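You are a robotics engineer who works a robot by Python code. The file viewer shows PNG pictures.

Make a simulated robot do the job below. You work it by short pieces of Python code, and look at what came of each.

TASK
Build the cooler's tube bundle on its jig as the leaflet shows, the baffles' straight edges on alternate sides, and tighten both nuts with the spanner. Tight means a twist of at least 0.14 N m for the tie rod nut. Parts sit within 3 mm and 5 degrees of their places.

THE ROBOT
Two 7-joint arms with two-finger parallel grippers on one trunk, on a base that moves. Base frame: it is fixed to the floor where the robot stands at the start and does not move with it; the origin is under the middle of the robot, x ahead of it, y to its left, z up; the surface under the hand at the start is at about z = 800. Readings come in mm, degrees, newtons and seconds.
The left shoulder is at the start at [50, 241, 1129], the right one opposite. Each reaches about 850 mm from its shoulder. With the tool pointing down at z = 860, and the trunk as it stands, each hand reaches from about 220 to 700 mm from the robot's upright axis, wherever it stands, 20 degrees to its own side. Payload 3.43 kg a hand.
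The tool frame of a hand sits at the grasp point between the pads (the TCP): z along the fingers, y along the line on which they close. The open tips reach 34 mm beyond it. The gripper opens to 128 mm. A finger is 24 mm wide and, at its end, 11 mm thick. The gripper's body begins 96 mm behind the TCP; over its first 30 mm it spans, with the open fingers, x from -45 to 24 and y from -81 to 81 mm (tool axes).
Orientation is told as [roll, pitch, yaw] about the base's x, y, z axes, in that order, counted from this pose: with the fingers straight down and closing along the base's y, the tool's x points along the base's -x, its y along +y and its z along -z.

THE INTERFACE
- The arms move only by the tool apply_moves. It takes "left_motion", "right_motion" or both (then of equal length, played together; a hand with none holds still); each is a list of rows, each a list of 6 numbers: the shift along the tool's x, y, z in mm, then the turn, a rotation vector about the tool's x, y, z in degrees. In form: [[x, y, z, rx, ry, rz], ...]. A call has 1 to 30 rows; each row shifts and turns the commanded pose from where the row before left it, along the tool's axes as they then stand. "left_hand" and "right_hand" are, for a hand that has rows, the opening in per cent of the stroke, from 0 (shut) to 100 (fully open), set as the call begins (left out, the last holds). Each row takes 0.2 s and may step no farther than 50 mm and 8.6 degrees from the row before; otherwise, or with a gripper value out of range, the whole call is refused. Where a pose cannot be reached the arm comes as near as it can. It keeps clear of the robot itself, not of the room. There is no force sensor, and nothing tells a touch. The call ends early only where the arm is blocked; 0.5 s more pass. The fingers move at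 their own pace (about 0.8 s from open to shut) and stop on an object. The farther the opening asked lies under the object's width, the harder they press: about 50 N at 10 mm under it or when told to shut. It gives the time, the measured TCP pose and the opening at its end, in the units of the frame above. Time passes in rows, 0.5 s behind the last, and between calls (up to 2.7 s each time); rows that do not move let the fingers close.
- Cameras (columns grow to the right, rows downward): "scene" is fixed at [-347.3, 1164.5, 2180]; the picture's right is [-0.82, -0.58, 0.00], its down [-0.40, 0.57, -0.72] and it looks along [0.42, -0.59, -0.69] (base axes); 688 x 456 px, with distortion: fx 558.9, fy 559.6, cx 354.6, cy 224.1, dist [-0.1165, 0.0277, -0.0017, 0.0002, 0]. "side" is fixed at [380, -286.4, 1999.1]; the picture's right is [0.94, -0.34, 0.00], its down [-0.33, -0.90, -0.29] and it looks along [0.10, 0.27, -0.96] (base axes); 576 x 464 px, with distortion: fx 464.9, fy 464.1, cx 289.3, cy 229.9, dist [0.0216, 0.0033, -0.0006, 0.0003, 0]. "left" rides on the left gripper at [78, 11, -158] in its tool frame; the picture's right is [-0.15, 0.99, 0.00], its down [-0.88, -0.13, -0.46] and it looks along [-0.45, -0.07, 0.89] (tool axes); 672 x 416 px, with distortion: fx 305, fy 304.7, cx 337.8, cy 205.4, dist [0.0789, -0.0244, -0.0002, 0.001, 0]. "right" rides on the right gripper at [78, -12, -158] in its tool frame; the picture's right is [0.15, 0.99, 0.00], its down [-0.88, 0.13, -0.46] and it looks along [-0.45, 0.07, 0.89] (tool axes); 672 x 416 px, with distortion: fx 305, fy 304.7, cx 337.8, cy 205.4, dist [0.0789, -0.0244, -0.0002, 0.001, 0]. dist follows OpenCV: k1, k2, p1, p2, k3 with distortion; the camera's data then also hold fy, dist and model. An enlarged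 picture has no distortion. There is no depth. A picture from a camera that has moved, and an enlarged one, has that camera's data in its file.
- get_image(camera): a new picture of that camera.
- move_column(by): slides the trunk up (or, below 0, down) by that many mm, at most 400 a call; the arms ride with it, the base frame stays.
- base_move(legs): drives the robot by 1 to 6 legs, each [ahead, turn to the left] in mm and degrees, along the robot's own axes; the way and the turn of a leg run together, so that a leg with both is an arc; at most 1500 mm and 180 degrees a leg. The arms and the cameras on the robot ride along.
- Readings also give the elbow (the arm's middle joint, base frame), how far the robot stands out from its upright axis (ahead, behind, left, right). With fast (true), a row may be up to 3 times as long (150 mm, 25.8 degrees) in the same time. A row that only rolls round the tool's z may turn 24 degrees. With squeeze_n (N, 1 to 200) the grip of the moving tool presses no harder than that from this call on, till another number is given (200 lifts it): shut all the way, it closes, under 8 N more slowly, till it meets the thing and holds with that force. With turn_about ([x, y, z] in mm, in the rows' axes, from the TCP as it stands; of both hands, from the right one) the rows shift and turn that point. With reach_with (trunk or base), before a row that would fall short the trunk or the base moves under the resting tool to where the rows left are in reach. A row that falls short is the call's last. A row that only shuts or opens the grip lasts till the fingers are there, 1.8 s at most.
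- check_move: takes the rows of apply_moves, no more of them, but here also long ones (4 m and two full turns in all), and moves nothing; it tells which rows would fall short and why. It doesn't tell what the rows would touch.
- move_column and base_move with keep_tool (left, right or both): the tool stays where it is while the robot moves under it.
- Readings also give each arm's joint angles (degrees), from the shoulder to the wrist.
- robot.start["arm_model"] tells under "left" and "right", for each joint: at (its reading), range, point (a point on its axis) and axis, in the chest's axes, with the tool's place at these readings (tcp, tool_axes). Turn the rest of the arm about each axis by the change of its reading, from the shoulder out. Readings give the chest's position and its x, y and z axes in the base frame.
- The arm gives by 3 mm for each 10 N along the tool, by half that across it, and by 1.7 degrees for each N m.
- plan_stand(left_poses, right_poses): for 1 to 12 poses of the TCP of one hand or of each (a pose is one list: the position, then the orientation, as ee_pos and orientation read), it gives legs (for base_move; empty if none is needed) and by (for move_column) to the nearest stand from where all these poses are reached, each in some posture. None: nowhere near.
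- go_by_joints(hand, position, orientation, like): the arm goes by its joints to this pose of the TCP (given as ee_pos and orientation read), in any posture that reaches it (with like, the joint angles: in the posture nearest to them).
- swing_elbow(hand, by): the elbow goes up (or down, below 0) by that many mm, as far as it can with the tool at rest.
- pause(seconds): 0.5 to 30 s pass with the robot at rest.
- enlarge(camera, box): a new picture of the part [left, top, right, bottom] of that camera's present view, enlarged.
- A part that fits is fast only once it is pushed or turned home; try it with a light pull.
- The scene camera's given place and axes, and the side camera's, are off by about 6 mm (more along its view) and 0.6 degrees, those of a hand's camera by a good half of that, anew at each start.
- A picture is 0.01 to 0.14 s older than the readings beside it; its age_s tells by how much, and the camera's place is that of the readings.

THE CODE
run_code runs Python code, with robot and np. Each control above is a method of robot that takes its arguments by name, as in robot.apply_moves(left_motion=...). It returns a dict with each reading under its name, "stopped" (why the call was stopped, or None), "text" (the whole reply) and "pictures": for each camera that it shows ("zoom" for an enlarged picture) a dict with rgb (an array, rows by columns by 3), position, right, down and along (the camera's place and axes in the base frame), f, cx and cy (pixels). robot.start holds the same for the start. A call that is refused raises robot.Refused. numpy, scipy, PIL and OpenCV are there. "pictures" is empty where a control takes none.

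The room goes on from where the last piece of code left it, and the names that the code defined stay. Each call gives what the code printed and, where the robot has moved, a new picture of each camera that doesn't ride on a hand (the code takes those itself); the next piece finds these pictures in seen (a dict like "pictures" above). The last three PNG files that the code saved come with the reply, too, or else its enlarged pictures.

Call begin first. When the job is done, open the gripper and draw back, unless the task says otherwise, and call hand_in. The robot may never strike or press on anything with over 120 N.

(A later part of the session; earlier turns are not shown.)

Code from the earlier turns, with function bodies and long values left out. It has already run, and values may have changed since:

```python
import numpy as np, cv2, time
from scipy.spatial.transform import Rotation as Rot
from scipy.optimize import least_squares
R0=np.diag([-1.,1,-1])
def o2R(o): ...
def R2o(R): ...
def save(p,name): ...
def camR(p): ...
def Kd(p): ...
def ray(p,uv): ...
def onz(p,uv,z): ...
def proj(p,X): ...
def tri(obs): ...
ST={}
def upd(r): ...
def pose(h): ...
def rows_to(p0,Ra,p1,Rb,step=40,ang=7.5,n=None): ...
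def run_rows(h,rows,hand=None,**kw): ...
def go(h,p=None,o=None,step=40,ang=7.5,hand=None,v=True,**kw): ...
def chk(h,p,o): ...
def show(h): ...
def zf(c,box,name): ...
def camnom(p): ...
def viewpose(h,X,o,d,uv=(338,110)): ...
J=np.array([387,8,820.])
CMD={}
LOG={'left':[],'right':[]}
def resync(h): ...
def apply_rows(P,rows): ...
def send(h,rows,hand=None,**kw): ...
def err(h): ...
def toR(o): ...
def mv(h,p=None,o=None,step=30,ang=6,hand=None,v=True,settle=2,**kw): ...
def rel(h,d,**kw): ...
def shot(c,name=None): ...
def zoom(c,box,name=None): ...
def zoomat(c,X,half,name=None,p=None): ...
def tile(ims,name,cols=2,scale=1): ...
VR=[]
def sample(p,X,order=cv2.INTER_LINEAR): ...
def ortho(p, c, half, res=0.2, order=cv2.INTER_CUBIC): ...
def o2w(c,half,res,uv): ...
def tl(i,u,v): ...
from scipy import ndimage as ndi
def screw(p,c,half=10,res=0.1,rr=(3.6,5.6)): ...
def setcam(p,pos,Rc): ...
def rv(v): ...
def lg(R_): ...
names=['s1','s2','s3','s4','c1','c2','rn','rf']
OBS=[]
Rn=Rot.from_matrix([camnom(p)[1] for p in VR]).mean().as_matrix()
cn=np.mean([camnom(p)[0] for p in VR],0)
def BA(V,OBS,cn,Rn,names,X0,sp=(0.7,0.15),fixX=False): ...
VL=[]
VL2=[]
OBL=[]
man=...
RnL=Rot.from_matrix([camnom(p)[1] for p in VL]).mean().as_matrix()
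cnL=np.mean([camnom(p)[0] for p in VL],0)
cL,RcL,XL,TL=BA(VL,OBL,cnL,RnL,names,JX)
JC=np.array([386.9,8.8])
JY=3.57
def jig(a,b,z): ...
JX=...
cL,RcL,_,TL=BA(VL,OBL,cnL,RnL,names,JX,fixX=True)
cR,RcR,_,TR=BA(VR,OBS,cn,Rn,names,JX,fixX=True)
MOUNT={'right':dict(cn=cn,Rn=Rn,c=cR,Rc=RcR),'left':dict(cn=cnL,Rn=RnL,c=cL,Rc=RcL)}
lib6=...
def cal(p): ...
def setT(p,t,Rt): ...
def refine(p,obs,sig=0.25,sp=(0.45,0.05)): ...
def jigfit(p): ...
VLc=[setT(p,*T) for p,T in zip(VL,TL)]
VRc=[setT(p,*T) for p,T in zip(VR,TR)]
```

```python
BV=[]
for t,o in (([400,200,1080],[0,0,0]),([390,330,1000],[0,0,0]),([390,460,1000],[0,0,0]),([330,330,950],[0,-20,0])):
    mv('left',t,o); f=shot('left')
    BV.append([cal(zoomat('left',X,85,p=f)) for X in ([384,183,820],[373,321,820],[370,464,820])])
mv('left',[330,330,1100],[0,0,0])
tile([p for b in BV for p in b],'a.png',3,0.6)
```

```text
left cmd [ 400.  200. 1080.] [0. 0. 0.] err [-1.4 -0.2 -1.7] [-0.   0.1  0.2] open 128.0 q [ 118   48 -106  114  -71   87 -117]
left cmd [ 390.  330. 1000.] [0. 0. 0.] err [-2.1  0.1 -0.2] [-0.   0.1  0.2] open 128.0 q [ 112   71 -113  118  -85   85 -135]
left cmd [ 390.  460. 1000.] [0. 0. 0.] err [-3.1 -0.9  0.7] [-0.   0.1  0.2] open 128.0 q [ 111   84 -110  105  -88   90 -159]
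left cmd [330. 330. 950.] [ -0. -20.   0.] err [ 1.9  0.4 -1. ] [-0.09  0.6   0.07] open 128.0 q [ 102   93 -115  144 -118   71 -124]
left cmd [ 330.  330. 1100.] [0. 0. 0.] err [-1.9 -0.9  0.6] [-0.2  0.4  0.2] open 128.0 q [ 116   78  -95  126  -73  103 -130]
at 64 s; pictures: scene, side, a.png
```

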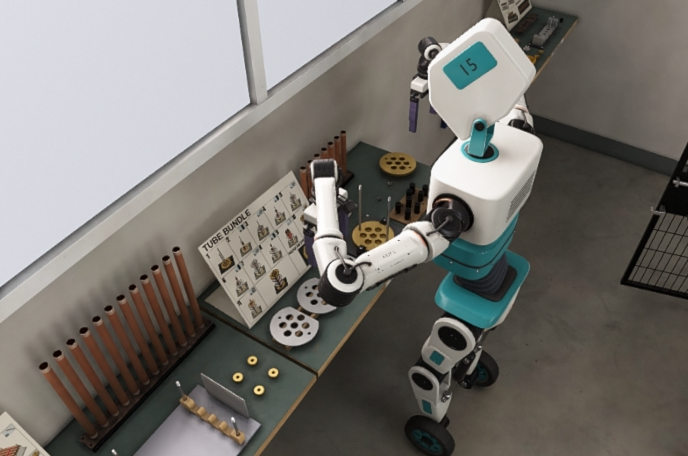

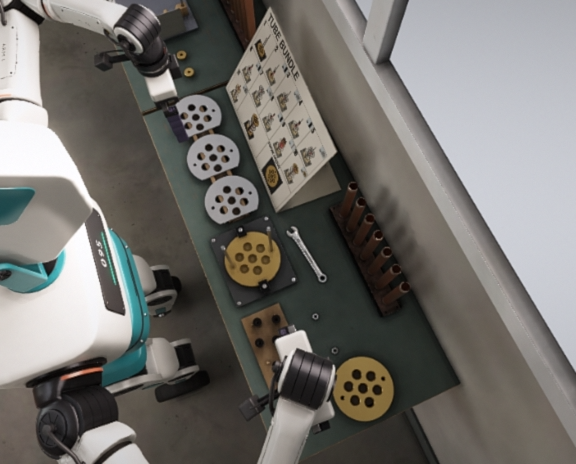

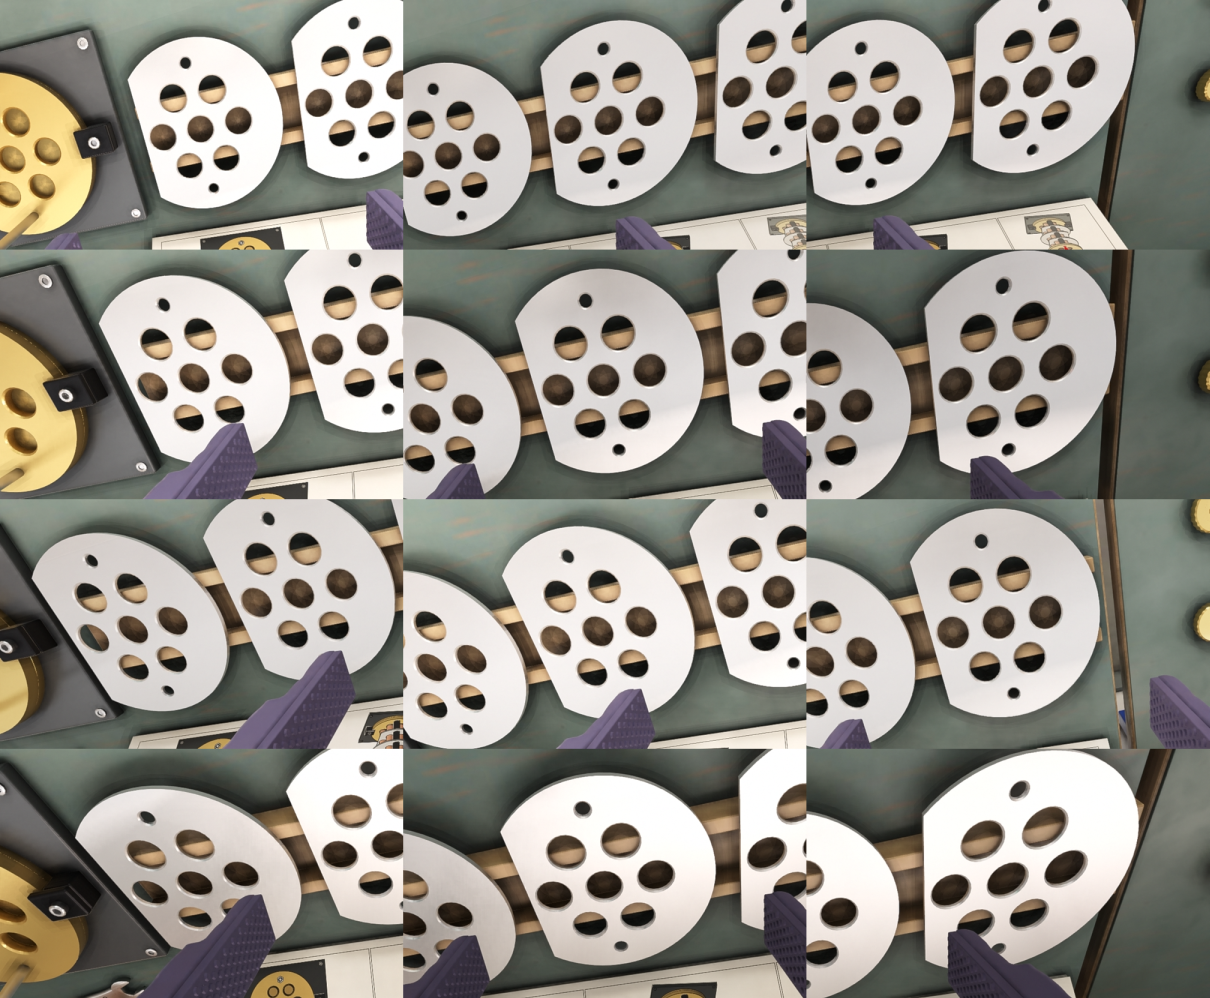

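```python
lib7=r'''
HOLES=np.array([[0,0]]+[[34*np.sin(np.radians(a)),34*np.cos(np.radians(a))] for a in range(0,360,60)]+[[54,0],[-54,0]])
HR=np.array([11.5]*7+[4.7]*2)
def circ_edges(p,c,r,R_=np.eye(3),w=3,pol=1,n=72,chan=None,a0=0,a1=360,thr=6,mode='max'):
    # pol=+1: brighter outside ; returns image points & radii
    a=np.radians(np.linspace(a0,a1,n,endpoint=False)); s=np.arange(r-w,r+w,0.05)
    d=np.c_[np.cos(a),np.sin(a),0*a]@R_.T
    X=np.array(c,float)+d[:,None,:]*s[None,:,None]
    im=sample(p,X).astype(float)
    ok=(im.sum(2)>0).all(1)
    g=im.mean(2) if chan is None else im@np.array(chan,float)
    if pol==0:
        dg=np.linalg.norm(ndi.gaussian_filter1d(im,4,axis=1,order=1),axis=2)/0.05/1.7
    else: dg=pol*ndi.gaussian_filter1d(g,4,axis=1,order=1)/0.05
    k=dg.argmax(1); m=dg.max(1)
    ok&=(m>thr)&(k>2)&(k<len(s)-3)
    return X[np.arange(n),k][ok]
def fitcirc(X,c0,r0,fixr=False,fs=0.15):
    f=lambda x:np.r_[np.linalg.norm(X[:,:2]-x[:2],axis=1)-(r0 if fixr else x[2]),1e-3*(x[2]-r0)]
    s=least_squares(f,[c0[0],c0[1],r0],loss='cauchy',f_scale=fs)
    return s.x,float((np.abs(s.fun[:-1])<2*fs).mean())
def circle(p,c,r,w=3,it=2,fixr=False,**kw):
    c=np.array(c,float); q=0
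    for i in range(it):
        X=circ_edges(p,c,r,w=w if i==0 else min(w,1.5),**kw)
        if len(X)<12: return None
        x,q=fitcirc(X,c,r,fixr,0.4 if i==0 and it>1 else 0.15); c[:2]=x[:2]
        if not fixr: r=x[2]
    return c,r,q*len(X)/kw.get('n',72)
def blobs(p,c,half=75,res=0.25):
    im=ortho(p,c,half,res).astype(float); g=im.min(2)
    th=np.percentile(g,75)*0.8
    lab,n=ndi.label(g<th); out=[]
    for i in range(1,n+1):
        mm=ndi.binary_fill_holes(lab==i); r=np.sqrt(mm.sum()/np.pi)*res
        if 3<r<14:
            yy,xx=np.nonzero(mm)
            if abs(np.sqrt(xx.var()+yy.var())*res*np.sqrt(2)/r-1)<0.03: out.append((o2w(c,half,res,(xx.mean(),yy.mean())),r))
    return out
'''
open('lib7.py','w').write(lib7); exec(lib7)
def fitplate(views,c0,yaw0=0):
    obs=[]
    for p in views:
        B=blobs(p,c0)
        H=(rv([0,0,yaw0])@np.c_[HOLES,0*HR].T).T+c0
        for X,r in B:
            d=np.linalg.norm(H-X,axis=1); j=d.argmin()
            if d[j]<13 and abs(r-HR[j])<2.5: obs.append((p,j,proj(p,X),r))
    def res(x):
        H=(rv([0,0,x[3]])@np.c_[HOLES,0*HR].T).T+x[:3]
        return np.concatenate([(onz(p,uv,x[2])-H[j])[:2] for p,j,uv,r in obs])
    s=least_squares(res,np.r_[c0,yaw0],loss='soft_l1',f_scale=0.5)
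    print(s.x,len(obs),'rms',np.sqrt(np.mean(s.fun**2)),'r',np.round([np.mean([o[3] for o in obs if (o[1]>6)==k]) for k in (0,1)],2))
    return s.x
BP=[fitplate([b[i] for b in BV],np.array(X,float)) for i,X in enumerate(([380,183,820],[373,321,820],[370,464,820]))]
tile([ortho(BV[0][0],BP[0][:3]+[0,0,1.5],100,0.33),ortho(BV[1][1],BP[1][:3]+[0,0,1.5],100,0.33),ortho(BV[2][2],BP[2][:3]+[0,0,1.5],100,0.33),ortho(BV[3][1],BP[1][:3]+[0,0,1.5],100,0.33)],'a.png',2)
```

```text
[385.55 181.73 825.16   3.5 ] 30 rms 0.44111387510535527 r [11.78  4.85]
[376.78 319.39 826.19   3.56] 35 rms 0.5595686191615002 r [12.11  5.16]
[367.79 456.52 827.02   3.46] 33 rms 0.577294934959377 r [12.2   5.11]
at 64 s; pictures: a.png
```

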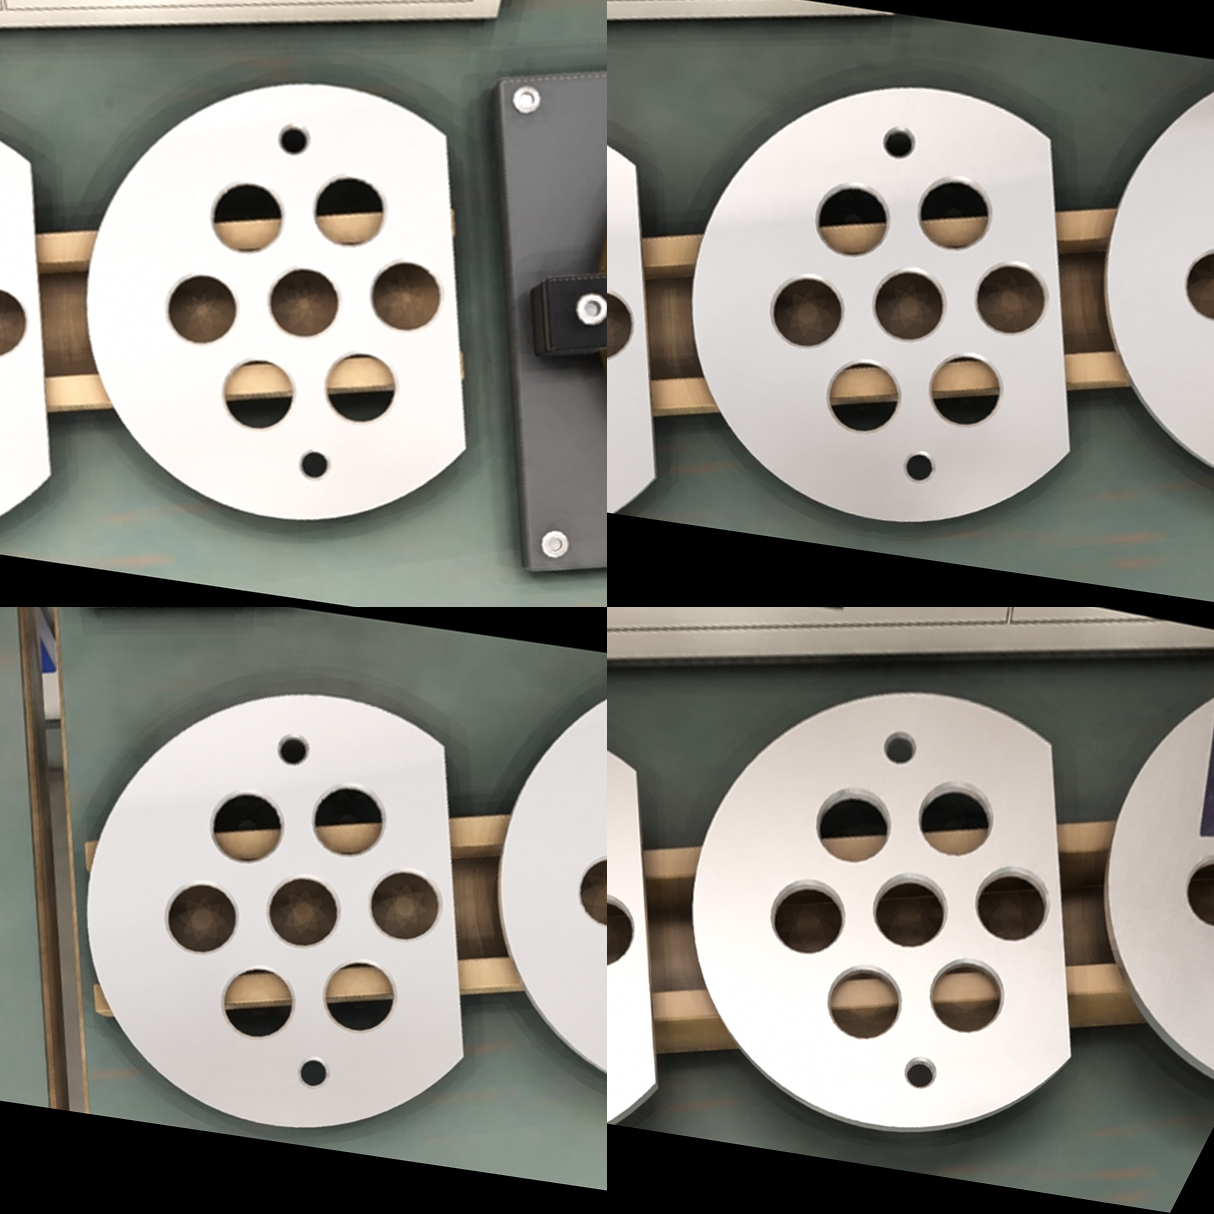

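```python
SV=[]
for t,o in (([400,-230,1000],[0,0,0]),([340,-230,960],[0,-15,0]),([440,-330,970],[15,0,0]),([540,-390,1000],[0,0,0]),([500,-150,1000],[0,0,0])):
    mv('right',t,o); f=shot('right')
    SV.append([cal(f)]+[cal(zoomat('right',X,hh,p=f)) for X,hh in (([365,-230,830],95),([534,-387,825],90),([493,-235,808],60),([525,-30,803],90))])
tile([b[0] for b in SV],'a.png',2)
```

```text
right cmd [ 400. -230. 1000.] [-0.  0.  0.] err [-5.1  0.   2.3] [-0.1 -0.2 -0.3] open 128.0 q [  94   56  -94  119  -88   89 -117]
right cmd [ 340. -230.  960.] [  0. -15.   0.] err [-3.5  0.2  1.5] [-0.29 -0.2  -0.28] open 128.0 q [  89   66  -98  144 -112   82 -100]
right cmd [ 440. -330.  970.] [15.  0. -0.] err [-3.7  0.7  2.6] [ 0.4  0.1 -0.2] open 128.0 q [  89   71  -93  102  -78   79 -151]
right cmd [ 540. -390. 1000.] [ 0.  0. -0.] err [-7.  -2.6  1.3] [ 0.1 -0.1 -0.2] open 128.0 q [  93   54  -94   75  -88   90 -159]
right cmd [ 500. -150. 1000.] [0. 0. 0.] err [-2.5 -1.6  2.4] [-0.2  0.3 -0.4] open 128.0 q [  92   33  -92   91  -88   90 -122]
at 72 s; pictures: scene, side, a.png
```

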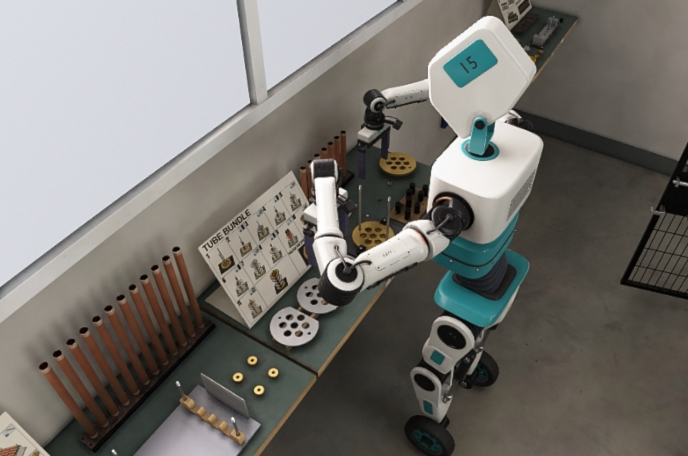

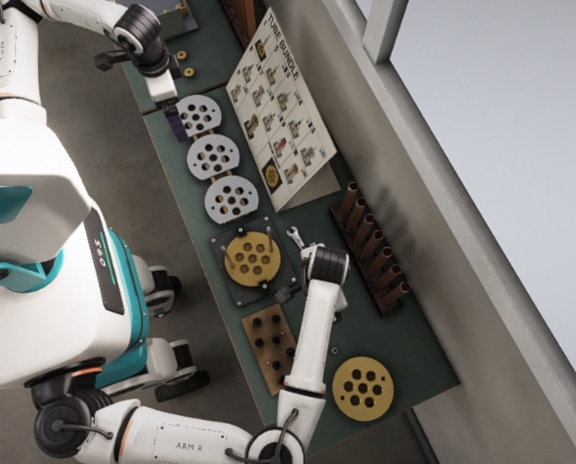

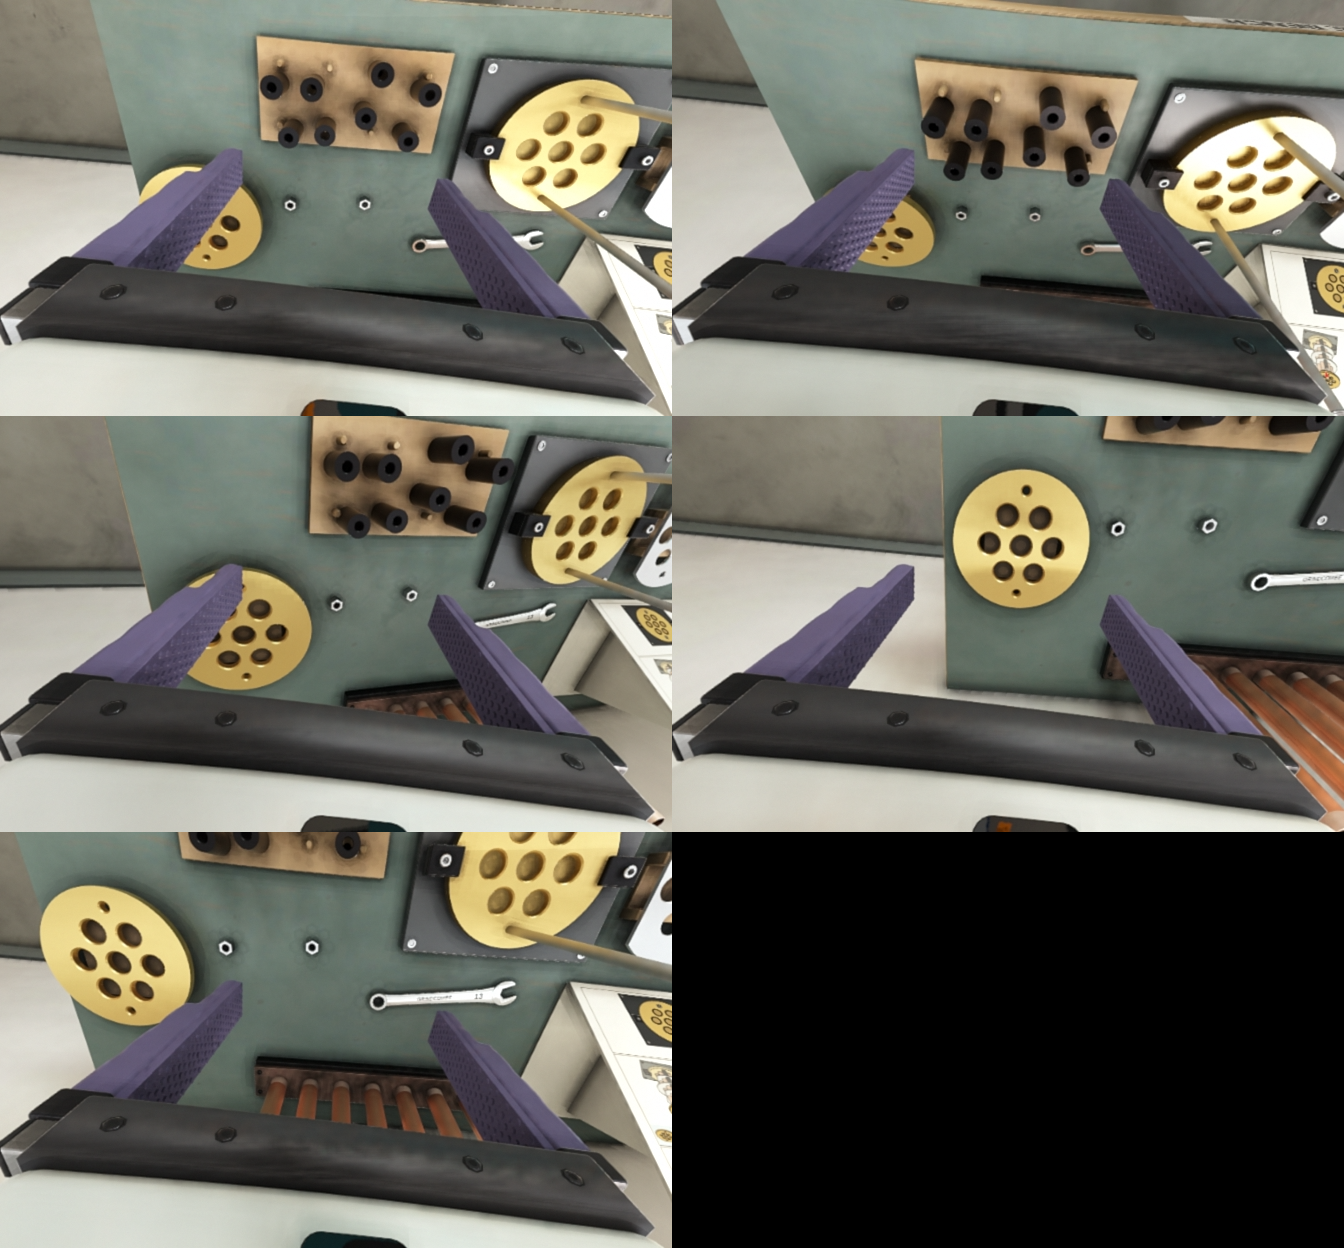

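```python
f0,f1,f2=SV[0][0],SV[1][0],SV[2][0]
pts=[((272,87),(932-672,128),(346,466-416)),((311,89),(977-672,129),(389,468-416)),((383,74),(1052-672,118),(463,449-416)),((430,95),(1104-672,137),(503,470-416)),
((288,137),(954-672,171),(357,526-416)),((324,135),(992-672,171),(397,521-416)),((365,118),(1034-672,158),(438,497-416)),((406,139),(1078-672,176),(476,521-416))]
SP0=[]
for a,b,c in pts:
    X,e=tri([(f0,a),(f1,b),(f2,c)]); print(X,e); SP0.append(X)
tile([ortho(SV[0][1],[368,-228,852],110,0.36),ortho(SV[1][1],[368,-228,852],110,0.36),ortho(SV[3][2],[534,-387,832],110,0.36),ortho(SV[4][2],[534,-387,832],110,0.36)],'a.png',2)
tile([SV[1][1],SV[1][3],SV[4][3],SV[4][4]],'b.png',2)
```

```text
[ 359.97 -301.65  850.14] [1.08, 0.91, 0.87]
[ 356.22 -263.58  847.87] [0.74, 0.93, 0.2]
[ 334.07 -200.06  850.53] [0.68, 0.56, 0.48]
[ 345.17 -151.71  849.59] [0.39, 0.48, 0.85]
[ 405.61 -283.09  847.71] [0.47, 0.74, 0.44]
[ 397.28 -246.05  850.39] [0.75, 1.04, 0.32]
[ 374.53 -208.82  849.98] [0.26, 2.06, 2.28]
[ 389.65 -162.44  850.23] [1.07, 0.89, 0.48]
at 72 s; pictures: a.png, b.png
```

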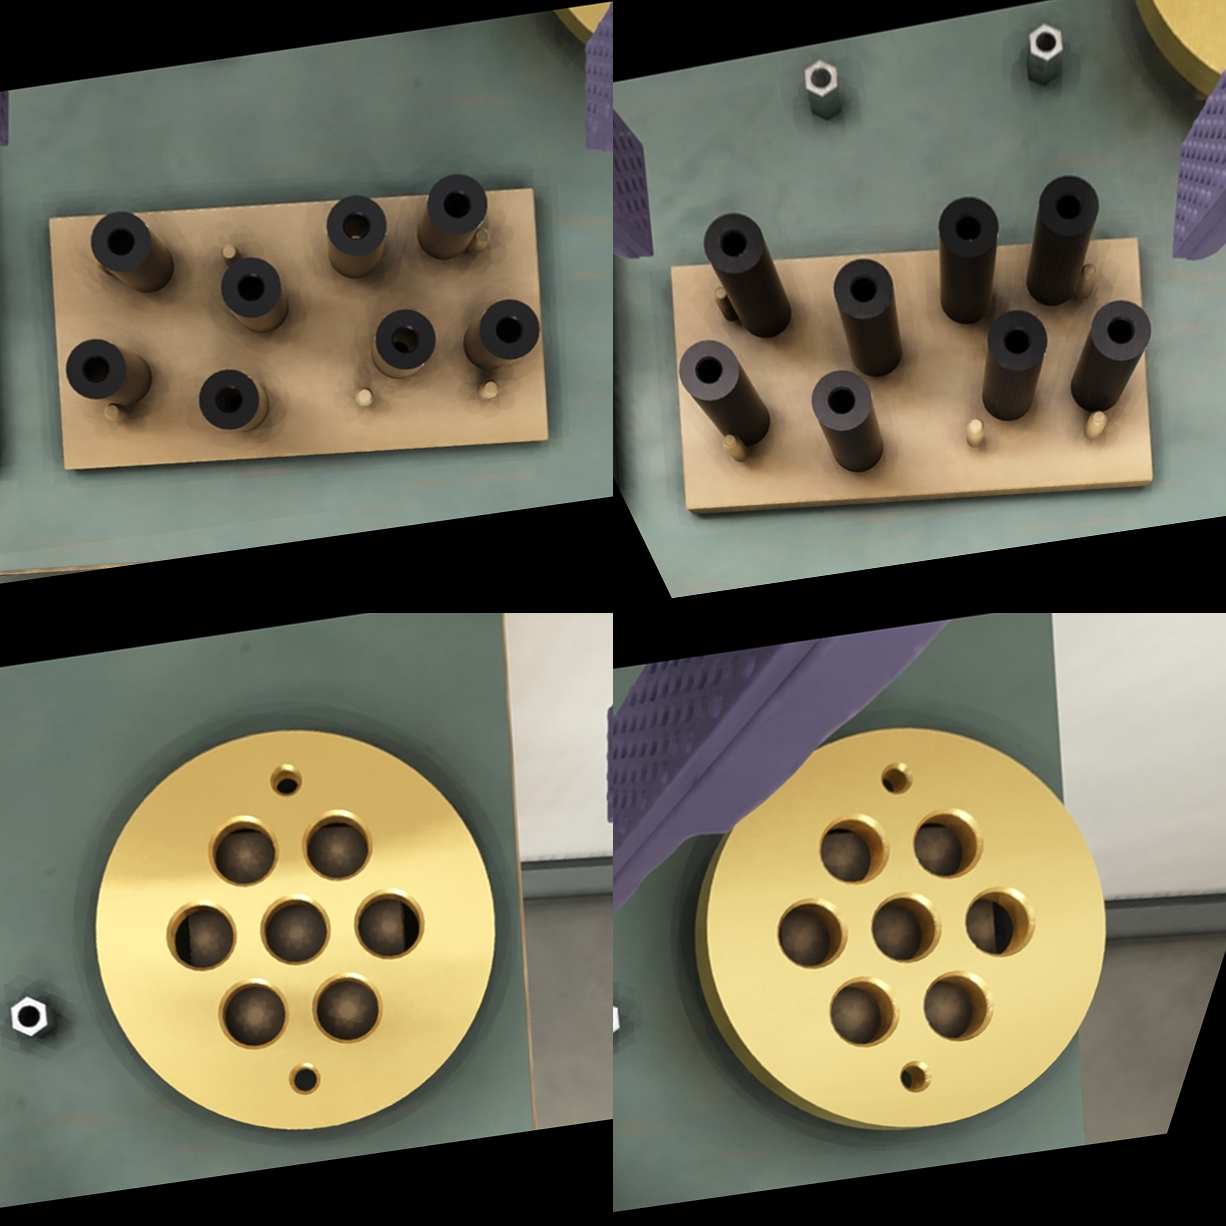

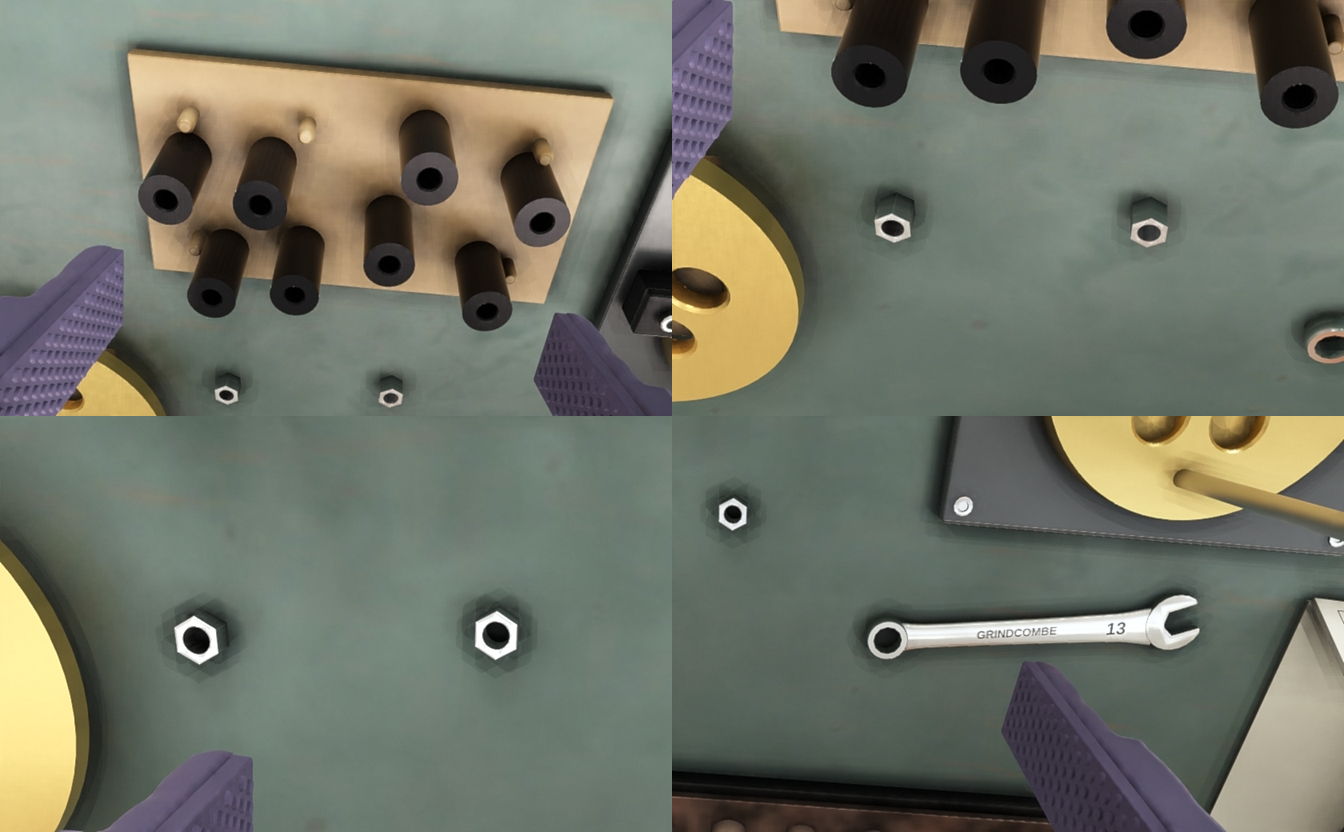

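```python
def realign(h,last=12,v=True):
    Lg=LOG[h][-last:]
    dR=np.mean([lg(m[1]@c[1].T) for c,m in Lg],0); Rr=rv(dR)
    dt=np.mean([m[0]-Rr@c[0] for c,m in Lg],0)
    f=lambda P:(Rr@P[0]+dt,Rr@P[1])
    CMD[h]=f(CMD[h]); LOG[h]=[(f(c),m) for c,m in LOG[h]]
    if v: print(h,'realign',dR,'resid',np.std([m[0]-c[0] for c,m in LOG[h][-last:]],0))
realign('right',20); realign('left',20)
mv('right',[392,-100,1090],[0,0,0])
mv('right',[392,7,1090],[0,0,0])
def truth(h):
    q=jigfit(zoomat(h,J,90)); return q
for d in ([0,0,0],[0,0,0],[0.5,0,0],[0.5,0,0],[-0.5,0,0],[-0.5,0,0],[0,0.5,0],[0,0.5,0],[0,-1,0],[0,-1,0],[0,0,1],[0,0,-1],[2,2,0],[-2,-2,0],[0,0,30],[0,0,-30]):
    rel('right',d,v=False); q=truth('right')
    print(d,'true',q['T'][0],R2o(q['T'][1]),'true-cmd',q['T'][0]-CMD['right'][0],'read-true',pose('right')[0]-q['T'][0],q['fit'][0],round(q['fit'][2],2),ST['chest position'])
```

```text
right realign [-0.09  0.   -0.28] resid [1.28 0.98 0.61]
left realign [-0.03  0.12  0.15] resid [1.34 0.91 0.92]
right cmd [ 392. -100. 1090.] [ 0.  0. -0.] err [0.2 0.8 1.1] [-0.2 -0.3  0.1] open 128.0 q [ 101   32  -84  110  -77   98 -100]
right cmd [ 392.    7. 1090.] [-0.  0. -0.] err [ 0.9  2.  -1.9] [-0.2 -0.2  0.1] open 128.0 q [102  12 -86  96 -77  96 -95]
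[0, 0, 0] true [ 392.95    9.15 1089.07] [-0.13 -0.16  0.07] true-cmd [ 0.95  2.15 -0.93] read-true [-0.15  0.05 -0.97] 6 0.12 [-0.5, 0.1, 1225.5]
[0, 0, 0] true [ 393.01    9.14 1089.08] [-0.17 -0.16  0.05] true-cmd [ 1.01  2.14 -0.92] read-true [-0.11 -0.14 -0.98] 6 0.11 [-0.5, 0.1, 1225.5]
[0.5, 0, 0] true [ 393.26    9.22 1090.08] [-0.19 -0.13  0.07] true-cmd [0.76 2.22 0.08] read-true [-0.76 -0.02  0.22] 6 0.11 [-0.5, 0.1, 1225.5]
[0.5, 0, 0] true [ 393.87    8.36 1090.17] [-0.19 -0.12  0.08] true-cmd [0.87 1.36 0.17] read-true [ 0.03 -0.06  0.13] 6 0.09 [-0.5, 0.1, 1225.5]
[-0.5, 0, 0] true [ 393.38    7.69 1090.06] [-0.15 -0.13  0.06] true-cmd [0.88 0.69 0.06] read-true [-0.28  0.21 -0.56] 6 0.11 [-0.5, 0.1, 1225.5]
[-0.5, 0, 0] true [ 393.34    7.92 1089.92] [-0.19 -0.13  0.08] true-cmd [ 1.34  0.92 -0.08] read-true [-0.24  0.08 -0.52] 6 0.1 [-0.5, 0.1, 1225.5]
[0, 0.5, 0] true [ 393.32    7.95 1089.96] [-0.19 -0.13  0.08] true-cmd [ 1.32  0.45 -0.04] read-true [-0.22  0.15 -0.56] 6 0.09 [-0.5, 0.1, 1225.5]
[0, 0.5, 0] true [ 392.8     8.86 1090.1 ] [-0.19 -0.12  0.08] true-cmd [0.8  0.86 0.1 ] read-true [ 0.9  -1.16 -0.3 ] 6 0.09 [-0.5, 0.1, 1225.5]
[0, -1, 0] true [ 392.49    7.58 1090.22] [-0.13 -0.15  0.07] true-cmd [0.49 0.58 0.22] read-true [-0.19 -0.18 -0.42] 6 0.11 [-0.5, 0.1, 1225.5]
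[0, -1, 0] true [ 392.41    7.83 1090.12] [-0.17 -0.15  0.08] true-cmd [0.41 1.83 0.12] read-true [-0.21 -0.33 -0.42] 6 0.1 [-0.5, 0.1, 1225.5]
[0, 0, 1] true [ 392.33    6.39 1090.99] [-0.15 -0.14  0.07] true-cmd [ 0.33  0.39 -0.01] read-true [ 0.57 -0.09 -0.29] 6 0.12 [-0.5, 0.1, 1225.5]
[0, 0, -1] true [ 392.42    6.63 1090.08] [-0.2  -0.12  0.07] true-cmd [0.42 0.63 0.08] read-true [0.08 0.17 0.72] 6 0.14 [-0.5, 0.1, 1225.5]
[2, 2, 0] true [ 394.07    9.1  1090.03] [-0.2  -0.14  0.08] true-cmd [0.07 1.1  0.03] read-true [ 0.23  0.1  -0.43] 6 0.11 [-0.5, 0.0, 1225.5]
[-2, -2, 0] true [ 392.9     6.87 1090.02] [-0.11 -0.18  0.06] true-cmd [0.9  0.87 0.02] read-true [-0.2  -0.37  0.38] 6 0.11 [-0.5, 0.2, 1225.5]
[0, 0, 30] true [ 392.87    7.7  1119.38] [-0.1  -0.11  0.09] true-cmd [ 0.87  1.7  -0.62] read-true [ 0.23 -0.3  -0.08] 6 0.1 [-0.3, 0.1, 1225.5]
[0, 0, -30] true [ 393.14    7.1  1090.12] [-0.22 -0.15  0.05] true-cmd [1.14 1.1  0.12] read-true [ 0.26 -0.2   0.98] 6 0.11 [-0.8, 0.2, 1225.5]
at 86 s; pictures: scene, side, 240_zoom.png, 243_zoom.png, 246_zoom.png
```

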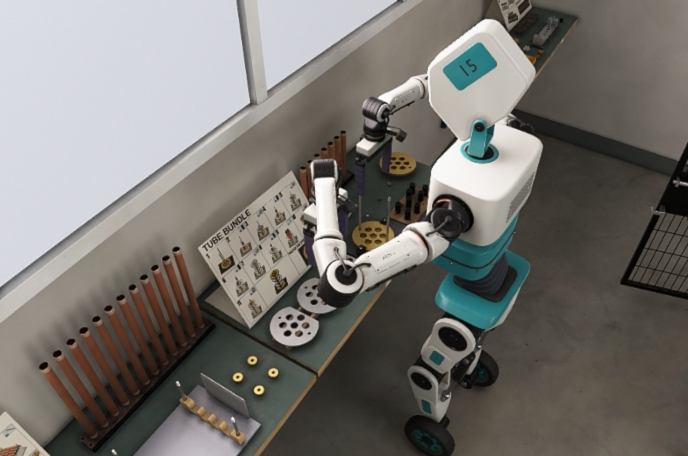

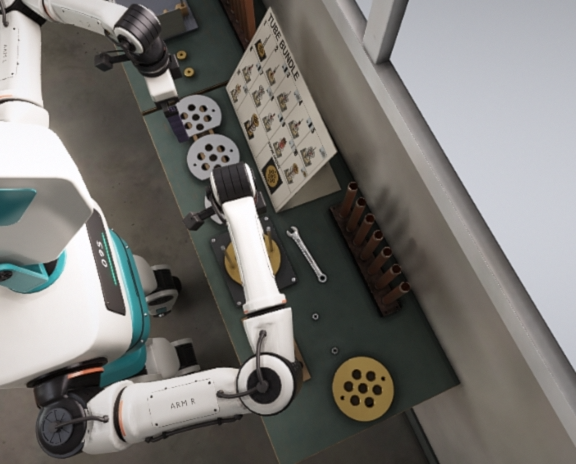

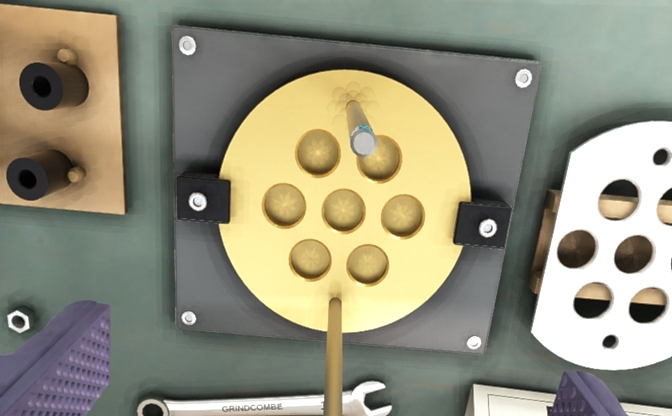

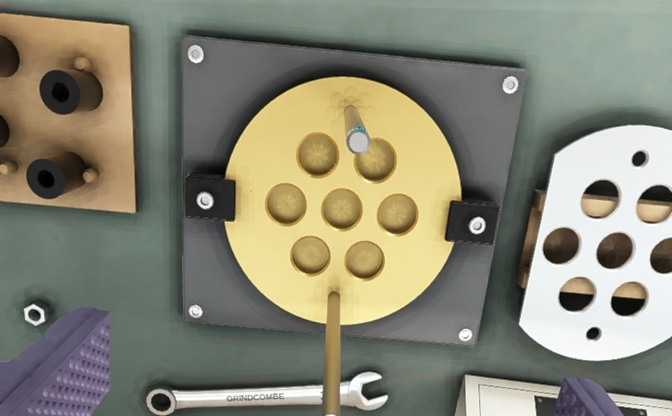

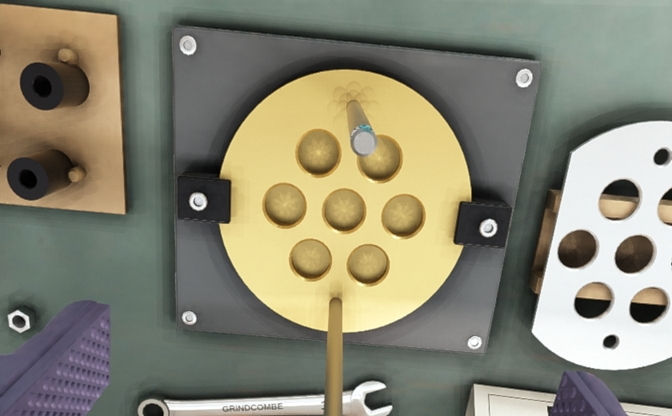

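```python
def ori(az,tilt,spin=0):
    # tool z leans by tilt toward azimuth az (deg); spin 0: camera on the under/back side
    return rv([0,0,az])@rv([0,-tilt,0])@R0@rv([0,0,spin])
def chk(h,p,o):
    p0,Ra=CMD[h]
    return robot.check_move(**{h+'_motion':rows_to(p0,Ra,np.array(p,float),toR(o),step=60,ang=10)})['text']
print(ori(-90,80)[:,2])
print(chk('left',[390,220,1150],ori(-90,80)))
print(chk('left',[390,200,1080],ori(-90,60)))
print(chk('right',[333,-10,850],ori(90,35)))
print(chk('right',[441,0,850],ori(60,35)))
```

```text
[ 0.   -0.98 -0.17]
left hand would fall short: row 6, 7, 8, 9, 10, 11, 12 (row 6: joint 1, 7 at its end (1 is at the shoulder); short by 11.0 mm and 10.0 degrees; another posture of the arm reaches the last pose; with reach_with the robot looks for a place from which the rows are in reach)
left hand would fall short: row 5, 6, 7, 8, 9, 10, 11 (row 5: joint 7 at its end (1 is at the shoulder); short by 5.0 mm and 4.0 degrees; another posture of the arm reaches the last pose; with reach_with the robot looks for a place from which the rows are in reach)
every row is in reach
every row is in reach
at 86 s; pictures: scene, side
```

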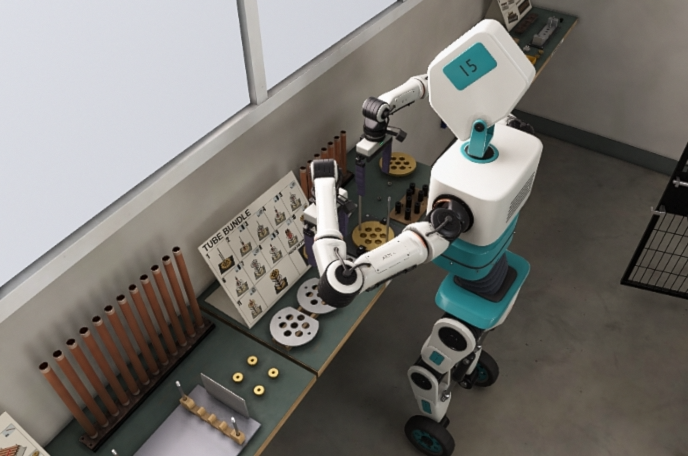

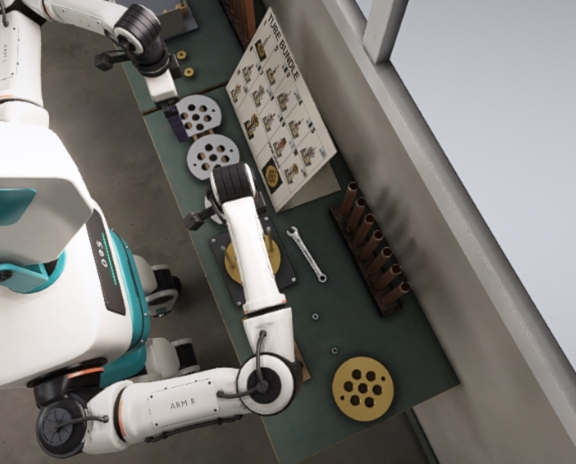

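```python
t=chk('left',[370,200,1200],[-80,0,0]); print(t)
if t.startswith('every'):
    mv('left',[350,280,1200],[-20,0,0]); mv('left',[370,200,1200],[-80,0,0])
    g=cal(shot('left')); 
    tR,RR=cal(shot('right'))['T']
    # side view: plane through tool axis, tool x-z
    gx=np.arange(-110,130,0.5); gz=np.arange(-300,50,0.5)
    X=tR+gx[None,:,None]*RR[:,0]+gz[:,None,None]*RR[:,2]
    gz_=cal(zoomat('left',tR+[0,0,110],170,p=g))
    im=sample(gz_,X,cv2.INTER_CUBIC)
    for x in (-54,0,54): im[:,int((x+110)*2)]=(255,0,0)
    for z in (34,0,-96,-126,-158): im[int((z+300)*2)]=(0,255,0)
    tile([im,gz_],'a.png')
```

```text
every row is in reach
left cmd [ 350.  280. 1200.] [-20.   0.  -0.] err [-0.9  1.1 -0.5] [-0.  -0.2 -0.3] open 128.0 q [ 122   73  -88  111  -54  101 -132]
left cmd [ 370.  200. 1200.] [-80.  -0.  -0.] err [ 0.5 -0.8 -2.1] [ 0.1 -0.1  0. ] open 128.0 q [  96   86  -93  112  -11   64 -173]
at 90 s; pictures: scene, side, a.png
```

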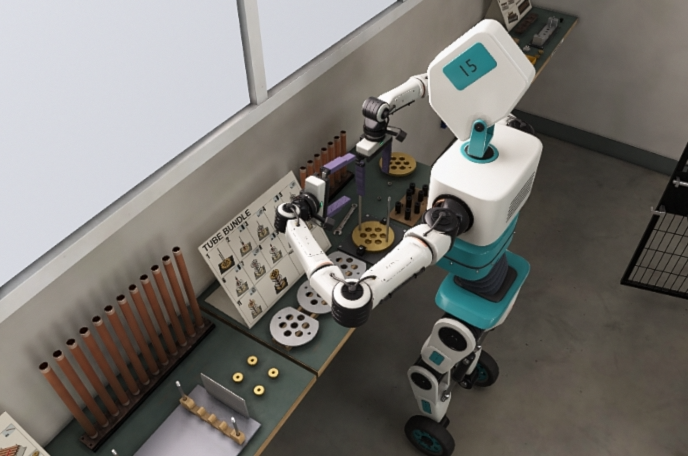

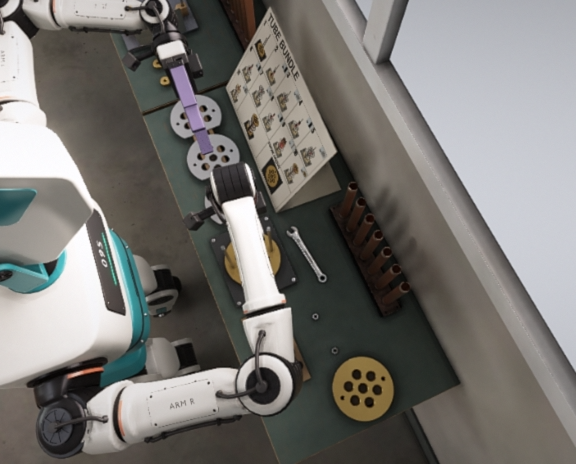

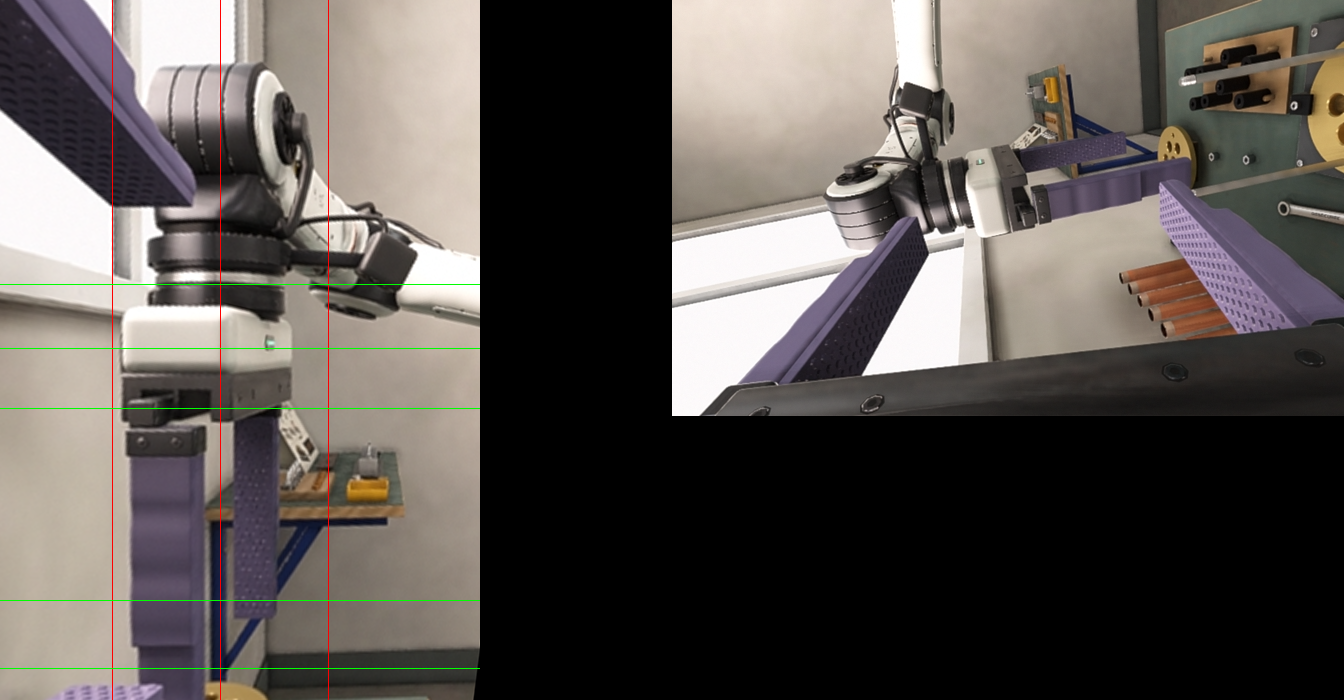

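```python
mv('right',[330,0,1160],[0,0,-78],hand=22/128*100,settle=4)
g=cal(shot('left')); own=cal(shot('right')); tR,RR=own['T']
gz_=cal(zoomat('left',tR+[0,0,40],90,p=g))
gx=np.arange(-90,90,0.3); gz=np.arange(-160,50,0.3)
X=tR+gx[None,:,None]*RR[:,1]+gz[:,None,None]*RR[:,2]+RR[:,0]*12*np.sign(RR[1,0])
im=sample(gz_,X,cv2.INTER_CUBIC)
for x in (-33,-22,-11,11,22,33): im[::4,int((x+90)/.3)]=(255,0,0)
for z in (34,24,14,0,-20,-96): im[int((z+160)/.3),::4]=(0,255,0)
oz=cal(zoomat('right',tR+RR[:,2]*20,60,p=own))
def mark(p,Xs,col=(255,0,0),r=2):
    im=p['rgb'].copy()
    for u,v in proj(p,np.array(Xs,float).reshape(-1,3)): 
        if abs(u)<5000 and abs(v)<5000: cv2.circle(im,(int(round(u*16)),int(round(v*16))),r*16,col,-1 if r<2 else 1,cv2.LINE_AA,4)
    q=dict(p); q['rgb']=im; return q
op=ST['right_opening']
tile([im,mark(oz,[tR+RR@np.array([x,y,z]) for x in (-12,12) for y in (-op/2,op/2) for z in (34,24,14,0)])],'a.png')
```

```text
right cmd [ 330.   -0. 1160.] [ -0.   0. -78.] err [ 1.8 -1.2  0.7] [0.1  0.02 0.1 ] open 22.3 q [117  15 -86 104 -61  94 -11]
at 94 s; pictures: scene, side, a.png
```

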